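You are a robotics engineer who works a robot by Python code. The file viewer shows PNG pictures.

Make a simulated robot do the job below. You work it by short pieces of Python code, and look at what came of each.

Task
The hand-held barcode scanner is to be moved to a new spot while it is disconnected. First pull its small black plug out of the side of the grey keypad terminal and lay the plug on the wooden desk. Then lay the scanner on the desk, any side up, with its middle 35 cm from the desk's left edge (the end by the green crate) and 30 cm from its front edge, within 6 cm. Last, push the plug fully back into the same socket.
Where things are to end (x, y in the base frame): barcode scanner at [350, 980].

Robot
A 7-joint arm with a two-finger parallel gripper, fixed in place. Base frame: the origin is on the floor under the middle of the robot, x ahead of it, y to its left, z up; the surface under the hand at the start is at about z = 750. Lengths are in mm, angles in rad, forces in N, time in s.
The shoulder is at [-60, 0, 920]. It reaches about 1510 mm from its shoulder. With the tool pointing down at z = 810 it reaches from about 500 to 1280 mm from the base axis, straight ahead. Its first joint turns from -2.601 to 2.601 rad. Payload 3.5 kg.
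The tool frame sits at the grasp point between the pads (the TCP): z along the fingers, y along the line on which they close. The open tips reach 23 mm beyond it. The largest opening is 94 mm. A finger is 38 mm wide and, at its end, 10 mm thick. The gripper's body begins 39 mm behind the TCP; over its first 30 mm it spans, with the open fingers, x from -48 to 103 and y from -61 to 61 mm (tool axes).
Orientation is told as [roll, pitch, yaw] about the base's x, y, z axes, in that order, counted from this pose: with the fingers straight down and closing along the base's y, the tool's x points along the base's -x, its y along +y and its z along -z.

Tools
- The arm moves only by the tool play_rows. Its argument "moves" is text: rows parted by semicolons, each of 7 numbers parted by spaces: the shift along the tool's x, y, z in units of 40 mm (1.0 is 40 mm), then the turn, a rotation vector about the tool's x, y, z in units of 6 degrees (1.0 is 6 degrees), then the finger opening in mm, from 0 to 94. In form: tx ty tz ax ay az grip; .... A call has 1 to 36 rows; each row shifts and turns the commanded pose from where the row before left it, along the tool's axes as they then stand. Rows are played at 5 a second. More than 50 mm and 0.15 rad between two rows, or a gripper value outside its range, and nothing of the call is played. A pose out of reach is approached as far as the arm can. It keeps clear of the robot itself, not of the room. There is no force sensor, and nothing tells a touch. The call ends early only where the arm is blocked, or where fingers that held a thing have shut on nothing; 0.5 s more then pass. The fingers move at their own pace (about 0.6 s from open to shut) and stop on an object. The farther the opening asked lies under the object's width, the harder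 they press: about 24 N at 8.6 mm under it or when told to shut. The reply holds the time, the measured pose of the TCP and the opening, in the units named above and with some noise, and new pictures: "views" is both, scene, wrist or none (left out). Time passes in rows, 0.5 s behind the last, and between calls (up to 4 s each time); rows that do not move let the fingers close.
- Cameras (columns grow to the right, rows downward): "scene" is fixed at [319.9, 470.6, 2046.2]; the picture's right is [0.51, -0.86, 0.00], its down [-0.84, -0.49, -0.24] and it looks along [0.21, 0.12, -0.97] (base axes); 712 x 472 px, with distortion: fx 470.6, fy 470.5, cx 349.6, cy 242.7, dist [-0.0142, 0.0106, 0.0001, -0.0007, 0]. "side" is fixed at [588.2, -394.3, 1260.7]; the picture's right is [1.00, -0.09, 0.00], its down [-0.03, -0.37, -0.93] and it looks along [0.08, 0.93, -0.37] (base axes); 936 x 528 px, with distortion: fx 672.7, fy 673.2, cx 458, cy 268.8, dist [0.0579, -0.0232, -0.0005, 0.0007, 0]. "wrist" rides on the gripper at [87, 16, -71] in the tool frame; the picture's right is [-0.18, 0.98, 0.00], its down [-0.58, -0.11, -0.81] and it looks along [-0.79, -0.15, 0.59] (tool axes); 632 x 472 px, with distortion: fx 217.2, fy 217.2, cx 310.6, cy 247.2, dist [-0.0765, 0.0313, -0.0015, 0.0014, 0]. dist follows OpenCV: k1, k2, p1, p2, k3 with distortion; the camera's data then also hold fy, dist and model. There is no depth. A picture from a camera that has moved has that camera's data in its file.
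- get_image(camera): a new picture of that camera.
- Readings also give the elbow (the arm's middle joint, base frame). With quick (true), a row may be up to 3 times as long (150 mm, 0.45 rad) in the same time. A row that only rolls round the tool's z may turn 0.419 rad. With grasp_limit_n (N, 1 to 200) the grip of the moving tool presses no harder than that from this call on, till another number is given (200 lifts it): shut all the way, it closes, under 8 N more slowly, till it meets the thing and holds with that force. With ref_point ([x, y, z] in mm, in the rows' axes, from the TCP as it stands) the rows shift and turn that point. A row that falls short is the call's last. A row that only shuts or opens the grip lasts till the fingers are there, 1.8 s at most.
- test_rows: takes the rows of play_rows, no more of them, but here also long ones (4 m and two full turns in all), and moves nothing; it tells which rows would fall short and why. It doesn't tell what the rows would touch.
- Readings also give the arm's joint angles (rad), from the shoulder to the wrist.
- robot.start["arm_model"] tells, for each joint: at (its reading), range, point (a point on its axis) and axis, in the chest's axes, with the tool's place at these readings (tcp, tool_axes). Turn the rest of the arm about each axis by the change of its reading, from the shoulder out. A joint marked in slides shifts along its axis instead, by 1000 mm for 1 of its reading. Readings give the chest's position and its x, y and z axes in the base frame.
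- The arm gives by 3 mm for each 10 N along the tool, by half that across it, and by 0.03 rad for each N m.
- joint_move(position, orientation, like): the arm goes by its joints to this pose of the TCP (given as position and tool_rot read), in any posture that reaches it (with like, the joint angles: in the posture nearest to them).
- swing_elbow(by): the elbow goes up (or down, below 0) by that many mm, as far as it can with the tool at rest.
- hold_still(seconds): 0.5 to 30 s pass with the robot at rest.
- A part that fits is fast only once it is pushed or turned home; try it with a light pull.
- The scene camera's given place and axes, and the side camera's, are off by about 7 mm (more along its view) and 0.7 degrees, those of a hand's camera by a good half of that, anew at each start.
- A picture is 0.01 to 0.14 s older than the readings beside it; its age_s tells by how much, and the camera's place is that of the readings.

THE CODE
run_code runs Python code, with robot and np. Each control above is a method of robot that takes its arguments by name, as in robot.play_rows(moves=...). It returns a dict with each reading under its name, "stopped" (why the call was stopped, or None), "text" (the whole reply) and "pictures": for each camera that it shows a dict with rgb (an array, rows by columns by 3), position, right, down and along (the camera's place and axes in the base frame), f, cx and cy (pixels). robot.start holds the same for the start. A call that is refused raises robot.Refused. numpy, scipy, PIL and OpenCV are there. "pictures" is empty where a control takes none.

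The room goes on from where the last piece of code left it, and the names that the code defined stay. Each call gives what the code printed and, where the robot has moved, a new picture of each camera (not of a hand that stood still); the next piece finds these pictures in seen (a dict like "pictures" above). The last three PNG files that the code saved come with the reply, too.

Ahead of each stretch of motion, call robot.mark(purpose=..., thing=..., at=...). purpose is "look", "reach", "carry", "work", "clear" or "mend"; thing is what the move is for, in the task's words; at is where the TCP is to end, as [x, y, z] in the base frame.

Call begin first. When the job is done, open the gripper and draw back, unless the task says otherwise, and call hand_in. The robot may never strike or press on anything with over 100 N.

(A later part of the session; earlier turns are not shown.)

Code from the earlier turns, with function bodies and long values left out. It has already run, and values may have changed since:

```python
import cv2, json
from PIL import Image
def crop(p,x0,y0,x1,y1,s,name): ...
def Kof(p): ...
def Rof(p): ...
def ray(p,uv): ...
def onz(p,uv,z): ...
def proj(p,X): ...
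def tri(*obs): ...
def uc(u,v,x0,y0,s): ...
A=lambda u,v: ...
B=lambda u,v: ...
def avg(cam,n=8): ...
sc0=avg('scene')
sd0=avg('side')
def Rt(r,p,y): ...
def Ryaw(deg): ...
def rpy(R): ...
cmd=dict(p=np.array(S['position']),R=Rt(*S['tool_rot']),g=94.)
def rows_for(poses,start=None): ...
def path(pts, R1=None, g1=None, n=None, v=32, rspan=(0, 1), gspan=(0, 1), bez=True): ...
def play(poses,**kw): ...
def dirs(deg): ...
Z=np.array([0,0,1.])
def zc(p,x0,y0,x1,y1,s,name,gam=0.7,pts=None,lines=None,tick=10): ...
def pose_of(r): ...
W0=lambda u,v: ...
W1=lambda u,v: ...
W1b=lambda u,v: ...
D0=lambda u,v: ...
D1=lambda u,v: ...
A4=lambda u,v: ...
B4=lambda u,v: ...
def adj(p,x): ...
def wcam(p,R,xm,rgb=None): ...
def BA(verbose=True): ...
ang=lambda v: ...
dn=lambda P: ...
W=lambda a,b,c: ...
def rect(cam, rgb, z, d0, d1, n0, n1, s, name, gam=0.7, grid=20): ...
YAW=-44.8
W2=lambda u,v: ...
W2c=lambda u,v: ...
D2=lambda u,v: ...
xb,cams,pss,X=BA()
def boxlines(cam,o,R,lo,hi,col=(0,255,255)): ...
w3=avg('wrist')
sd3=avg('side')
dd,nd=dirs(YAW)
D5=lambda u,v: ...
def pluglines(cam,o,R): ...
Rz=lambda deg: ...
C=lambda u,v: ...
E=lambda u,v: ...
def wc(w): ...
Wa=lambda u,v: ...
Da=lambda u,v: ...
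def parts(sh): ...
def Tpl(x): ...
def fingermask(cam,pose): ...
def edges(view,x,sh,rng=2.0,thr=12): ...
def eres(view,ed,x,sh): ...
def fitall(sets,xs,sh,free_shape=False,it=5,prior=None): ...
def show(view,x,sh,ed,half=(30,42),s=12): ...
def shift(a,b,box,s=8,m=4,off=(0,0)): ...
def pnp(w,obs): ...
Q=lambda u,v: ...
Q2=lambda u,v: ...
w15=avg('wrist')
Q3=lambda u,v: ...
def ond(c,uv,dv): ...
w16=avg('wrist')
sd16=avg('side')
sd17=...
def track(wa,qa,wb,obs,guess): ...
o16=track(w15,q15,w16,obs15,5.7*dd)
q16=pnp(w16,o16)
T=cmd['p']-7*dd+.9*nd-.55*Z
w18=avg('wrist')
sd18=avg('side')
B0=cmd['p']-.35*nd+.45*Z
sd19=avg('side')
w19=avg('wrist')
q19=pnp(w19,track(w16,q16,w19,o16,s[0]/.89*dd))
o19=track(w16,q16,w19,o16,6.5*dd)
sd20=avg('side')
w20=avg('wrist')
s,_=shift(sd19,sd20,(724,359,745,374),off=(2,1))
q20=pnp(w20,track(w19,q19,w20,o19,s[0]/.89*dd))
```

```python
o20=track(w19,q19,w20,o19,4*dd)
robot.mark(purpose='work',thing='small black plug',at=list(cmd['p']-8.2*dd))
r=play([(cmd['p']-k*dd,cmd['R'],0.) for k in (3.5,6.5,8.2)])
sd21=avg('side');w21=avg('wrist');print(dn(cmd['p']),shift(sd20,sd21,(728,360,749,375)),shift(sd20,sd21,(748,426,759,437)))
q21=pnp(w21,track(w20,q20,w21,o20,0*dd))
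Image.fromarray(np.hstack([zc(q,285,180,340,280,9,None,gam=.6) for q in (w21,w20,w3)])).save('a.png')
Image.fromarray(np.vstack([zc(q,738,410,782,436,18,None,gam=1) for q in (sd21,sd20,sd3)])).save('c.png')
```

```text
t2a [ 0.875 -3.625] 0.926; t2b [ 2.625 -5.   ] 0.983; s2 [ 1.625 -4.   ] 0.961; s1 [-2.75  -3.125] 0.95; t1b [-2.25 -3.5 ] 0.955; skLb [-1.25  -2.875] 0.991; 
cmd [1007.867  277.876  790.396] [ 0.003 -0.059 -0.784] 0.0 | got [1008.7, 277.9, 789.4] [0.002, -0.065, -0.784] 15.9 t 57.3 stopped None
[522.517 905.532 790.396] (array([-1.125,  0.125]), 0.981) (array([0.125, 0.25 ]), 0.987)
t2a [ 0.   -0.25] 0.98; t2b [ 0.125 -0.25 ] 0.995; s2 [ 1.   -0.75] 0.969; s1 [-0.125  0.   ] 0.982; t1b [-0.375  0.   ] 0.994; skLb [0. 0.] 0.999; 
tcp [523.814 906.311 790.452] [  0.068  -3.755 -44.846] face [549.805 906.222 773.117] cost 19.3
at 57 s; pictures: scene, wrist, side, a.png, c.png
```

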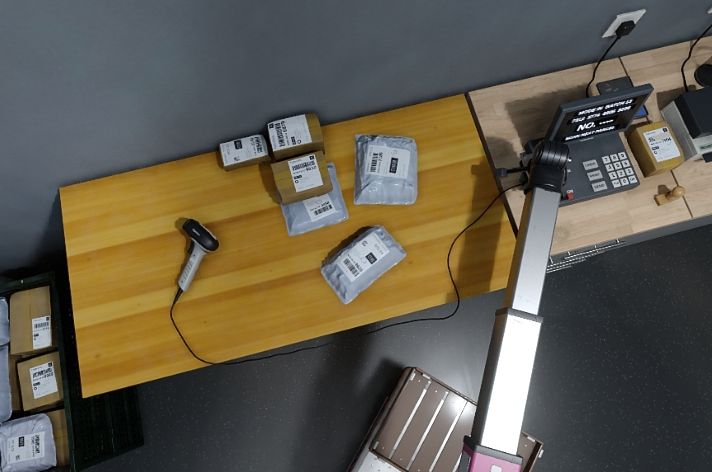

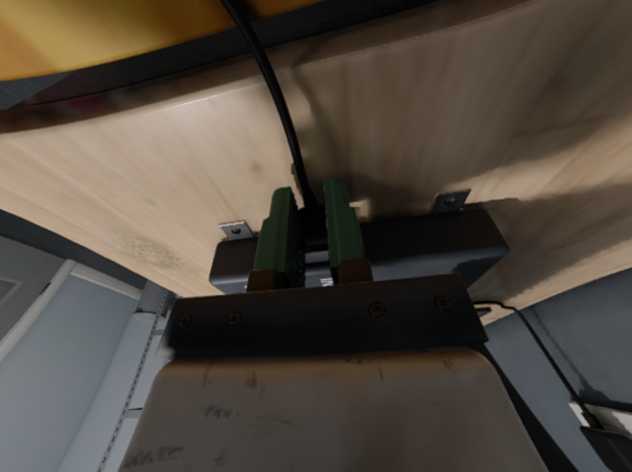

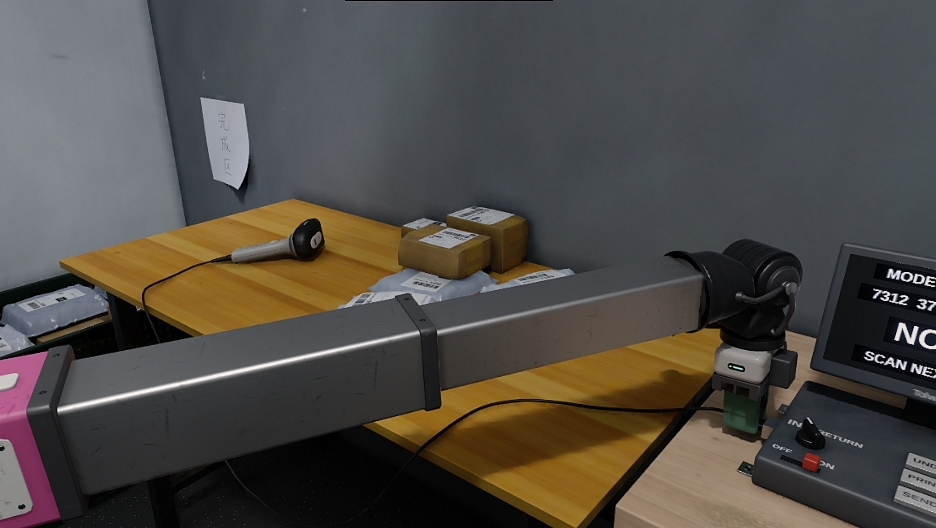

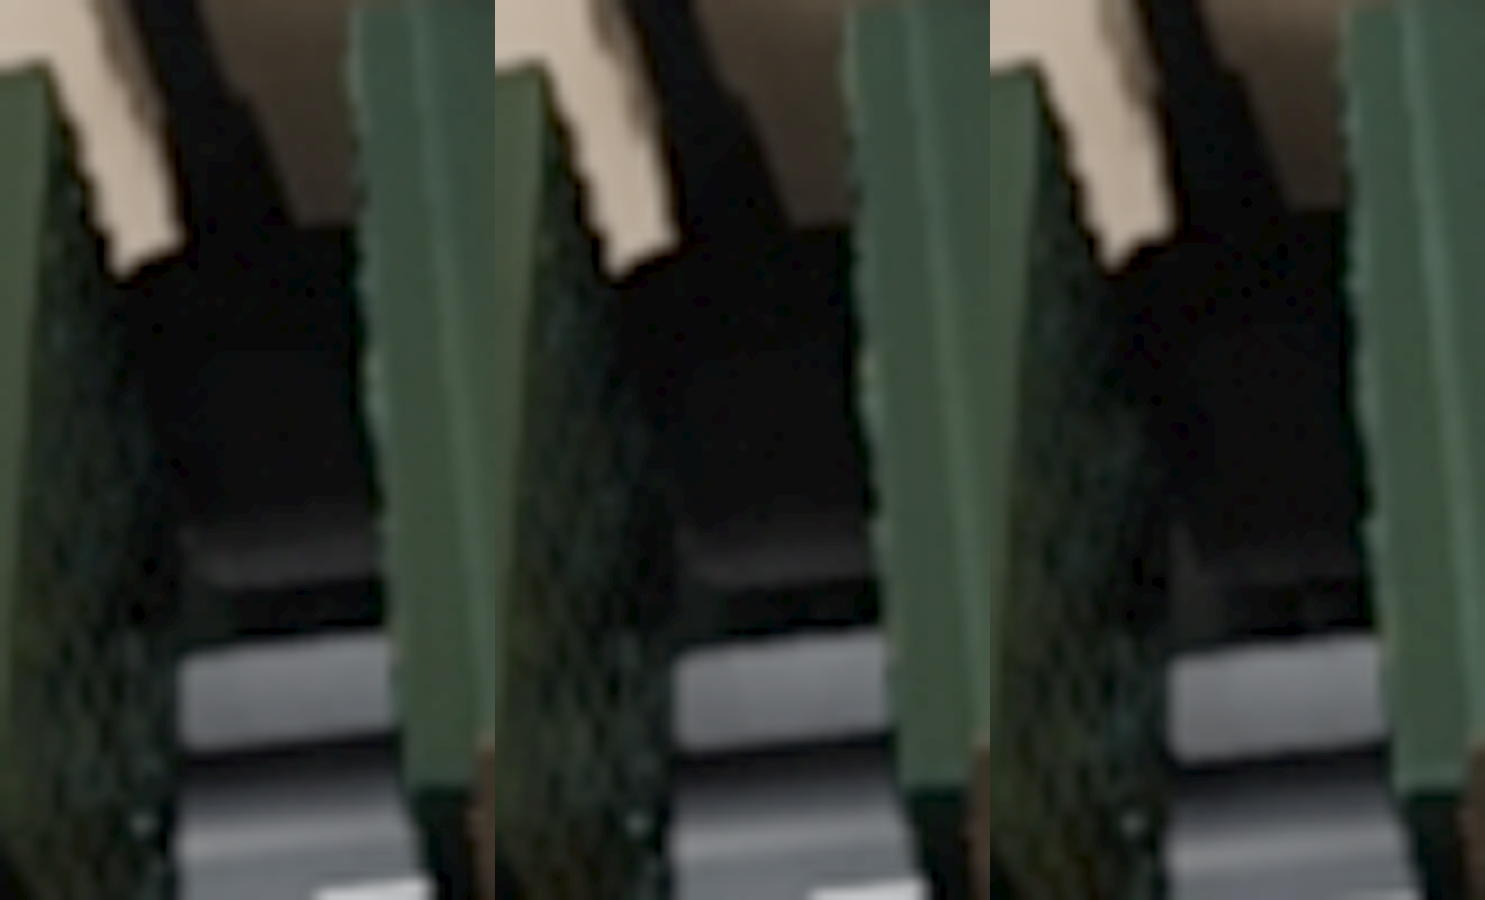

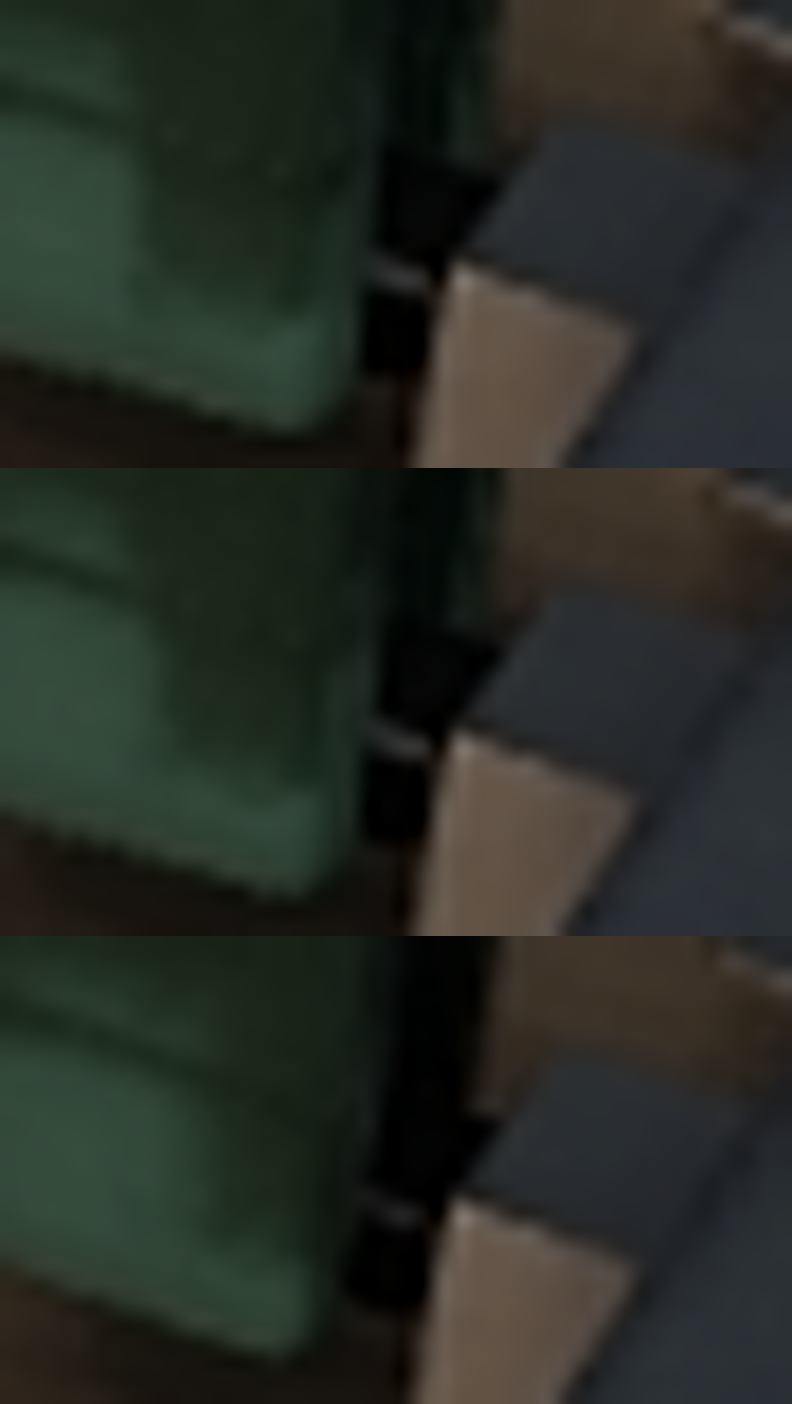

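```python
U=W(450,895,925)
robot.mark(purpose='clear',thing='small black plug',at=list(U))
p0=[(cmd['p'].copy(),cmd['R'].copy(),40.)];cmd['g']=40.
ps=path([cmd['p']+75*Z-5*dd,U],Ryaw(YAW),80,n=8,gspan=(.4,1))
r=play(p0+ps)
sd22=avg('side');sc22=avg('scene');w22=avg('wrist',3)
print('plug now vs start (px)',shift(sd0,sd22,(731,408,756,431)))
Image.fromarray(np.vstack([zc(q,700,395,850,480,7,None) for q in (sd22,sd0)])).save('a.png')
df=np.abs(sc22['rgb'].astype(int)-sc0['rgb']).clip(0,85).astype(np.uint8)*3;Image.fromarray(cv2.resize(df,None,fx=2,fy=2)).save('b.png')
im=sc22['rgb'][212:292,170:225].astype(int);m=((im[...,0]-im[...,2])<18);vs,us=np.nonzero(m)
M=onz(cams['sc'],(us.mean()+170,vs.mean()+212),785);print('scanner middle',M,np.linalg.norm(M[:2]-[350,980]),dn(M)-dn(X['dFL']))
```

```text
cmd [948.839 321.294 925.   ] [ 0.     0.    -0.782] 80.0 | got [949.8, 321.8, 924.7] [0.005, -0.001, -0.784] 79.9 t 60.4 stopped None
plug now vs start (px) (array([0.25, 0.  ]), 0.989)
scanner middle [358.197 971.777 785.   ] 11.611172350275917 [363.163 303.583  35.743]
at 60 s; pictures: scene, wrist, side, a.png, b.png
```

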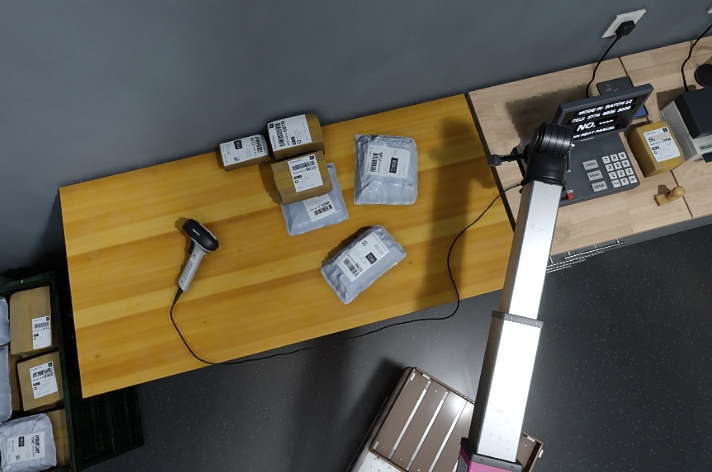

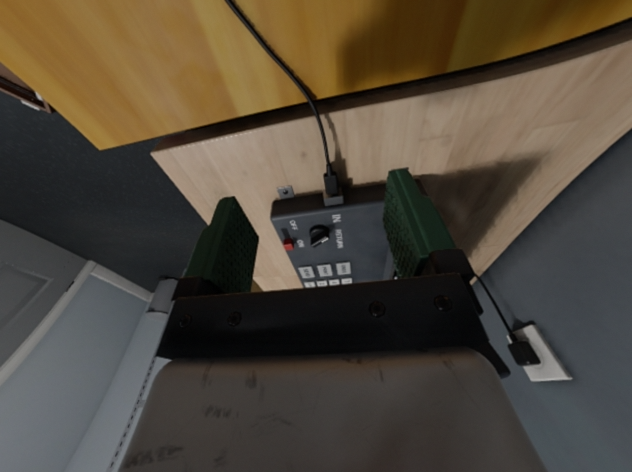

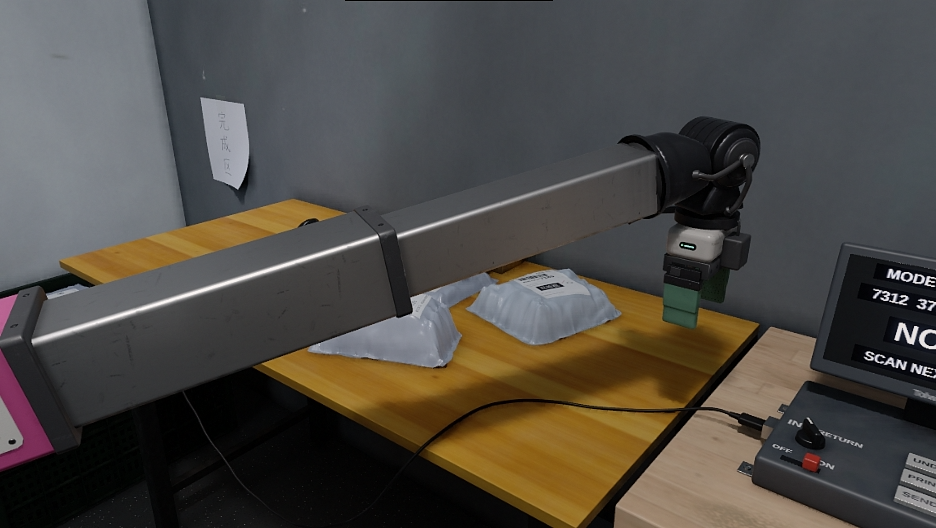

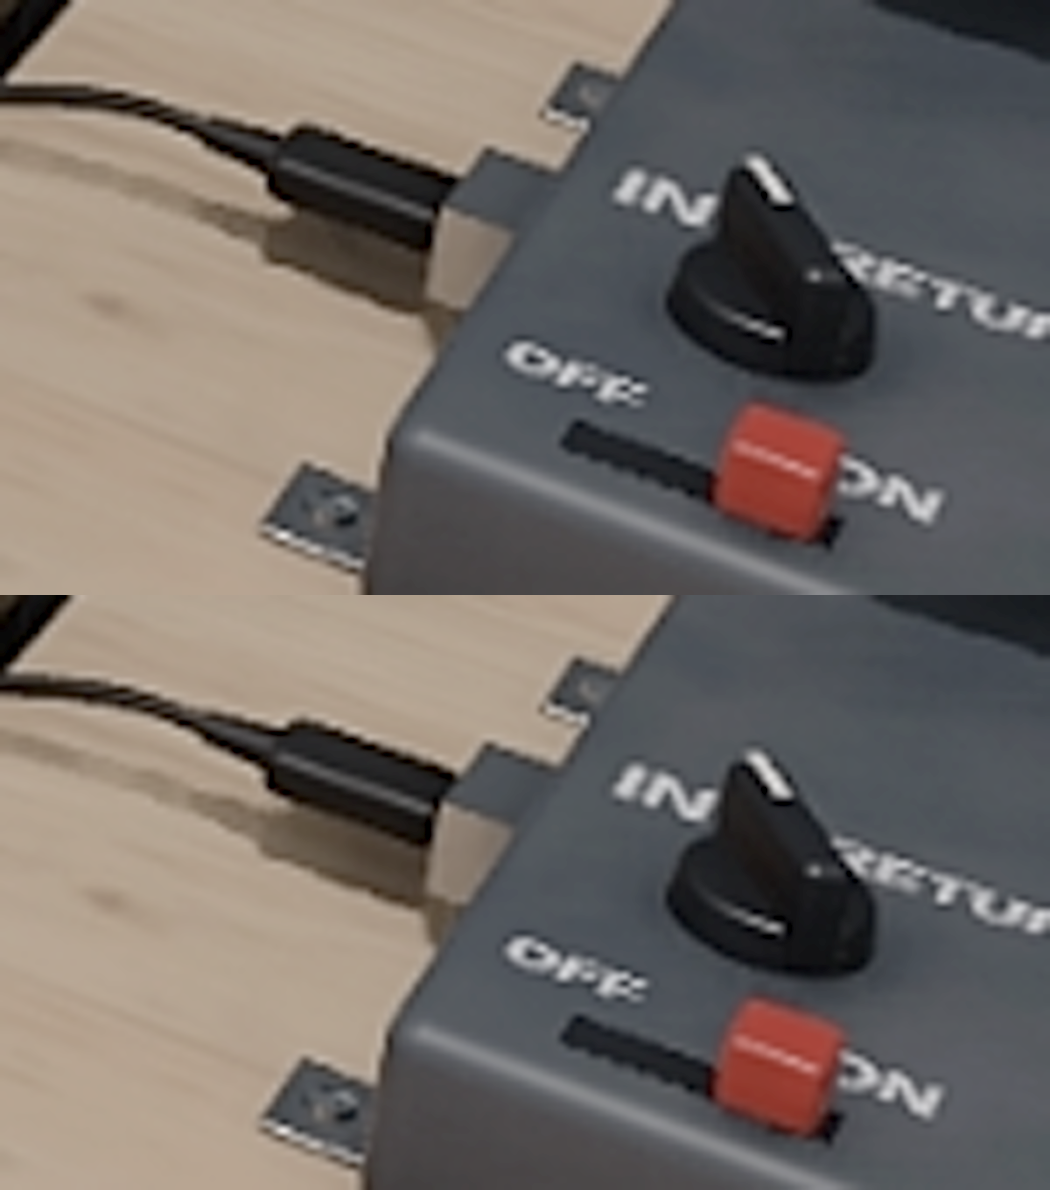

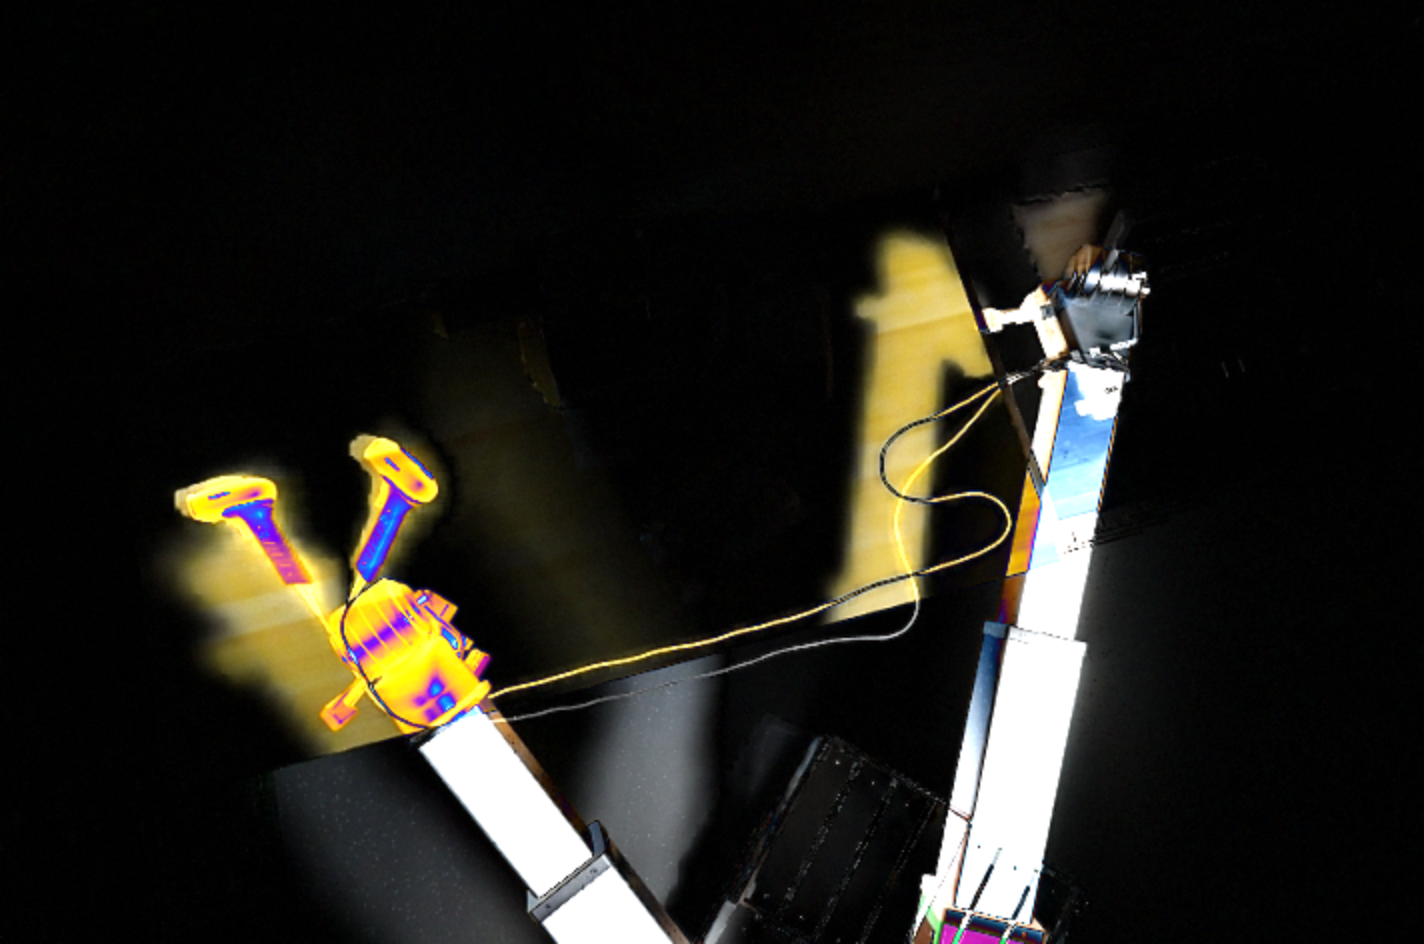

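Request:
hand_in()

```text
Handed in.
```

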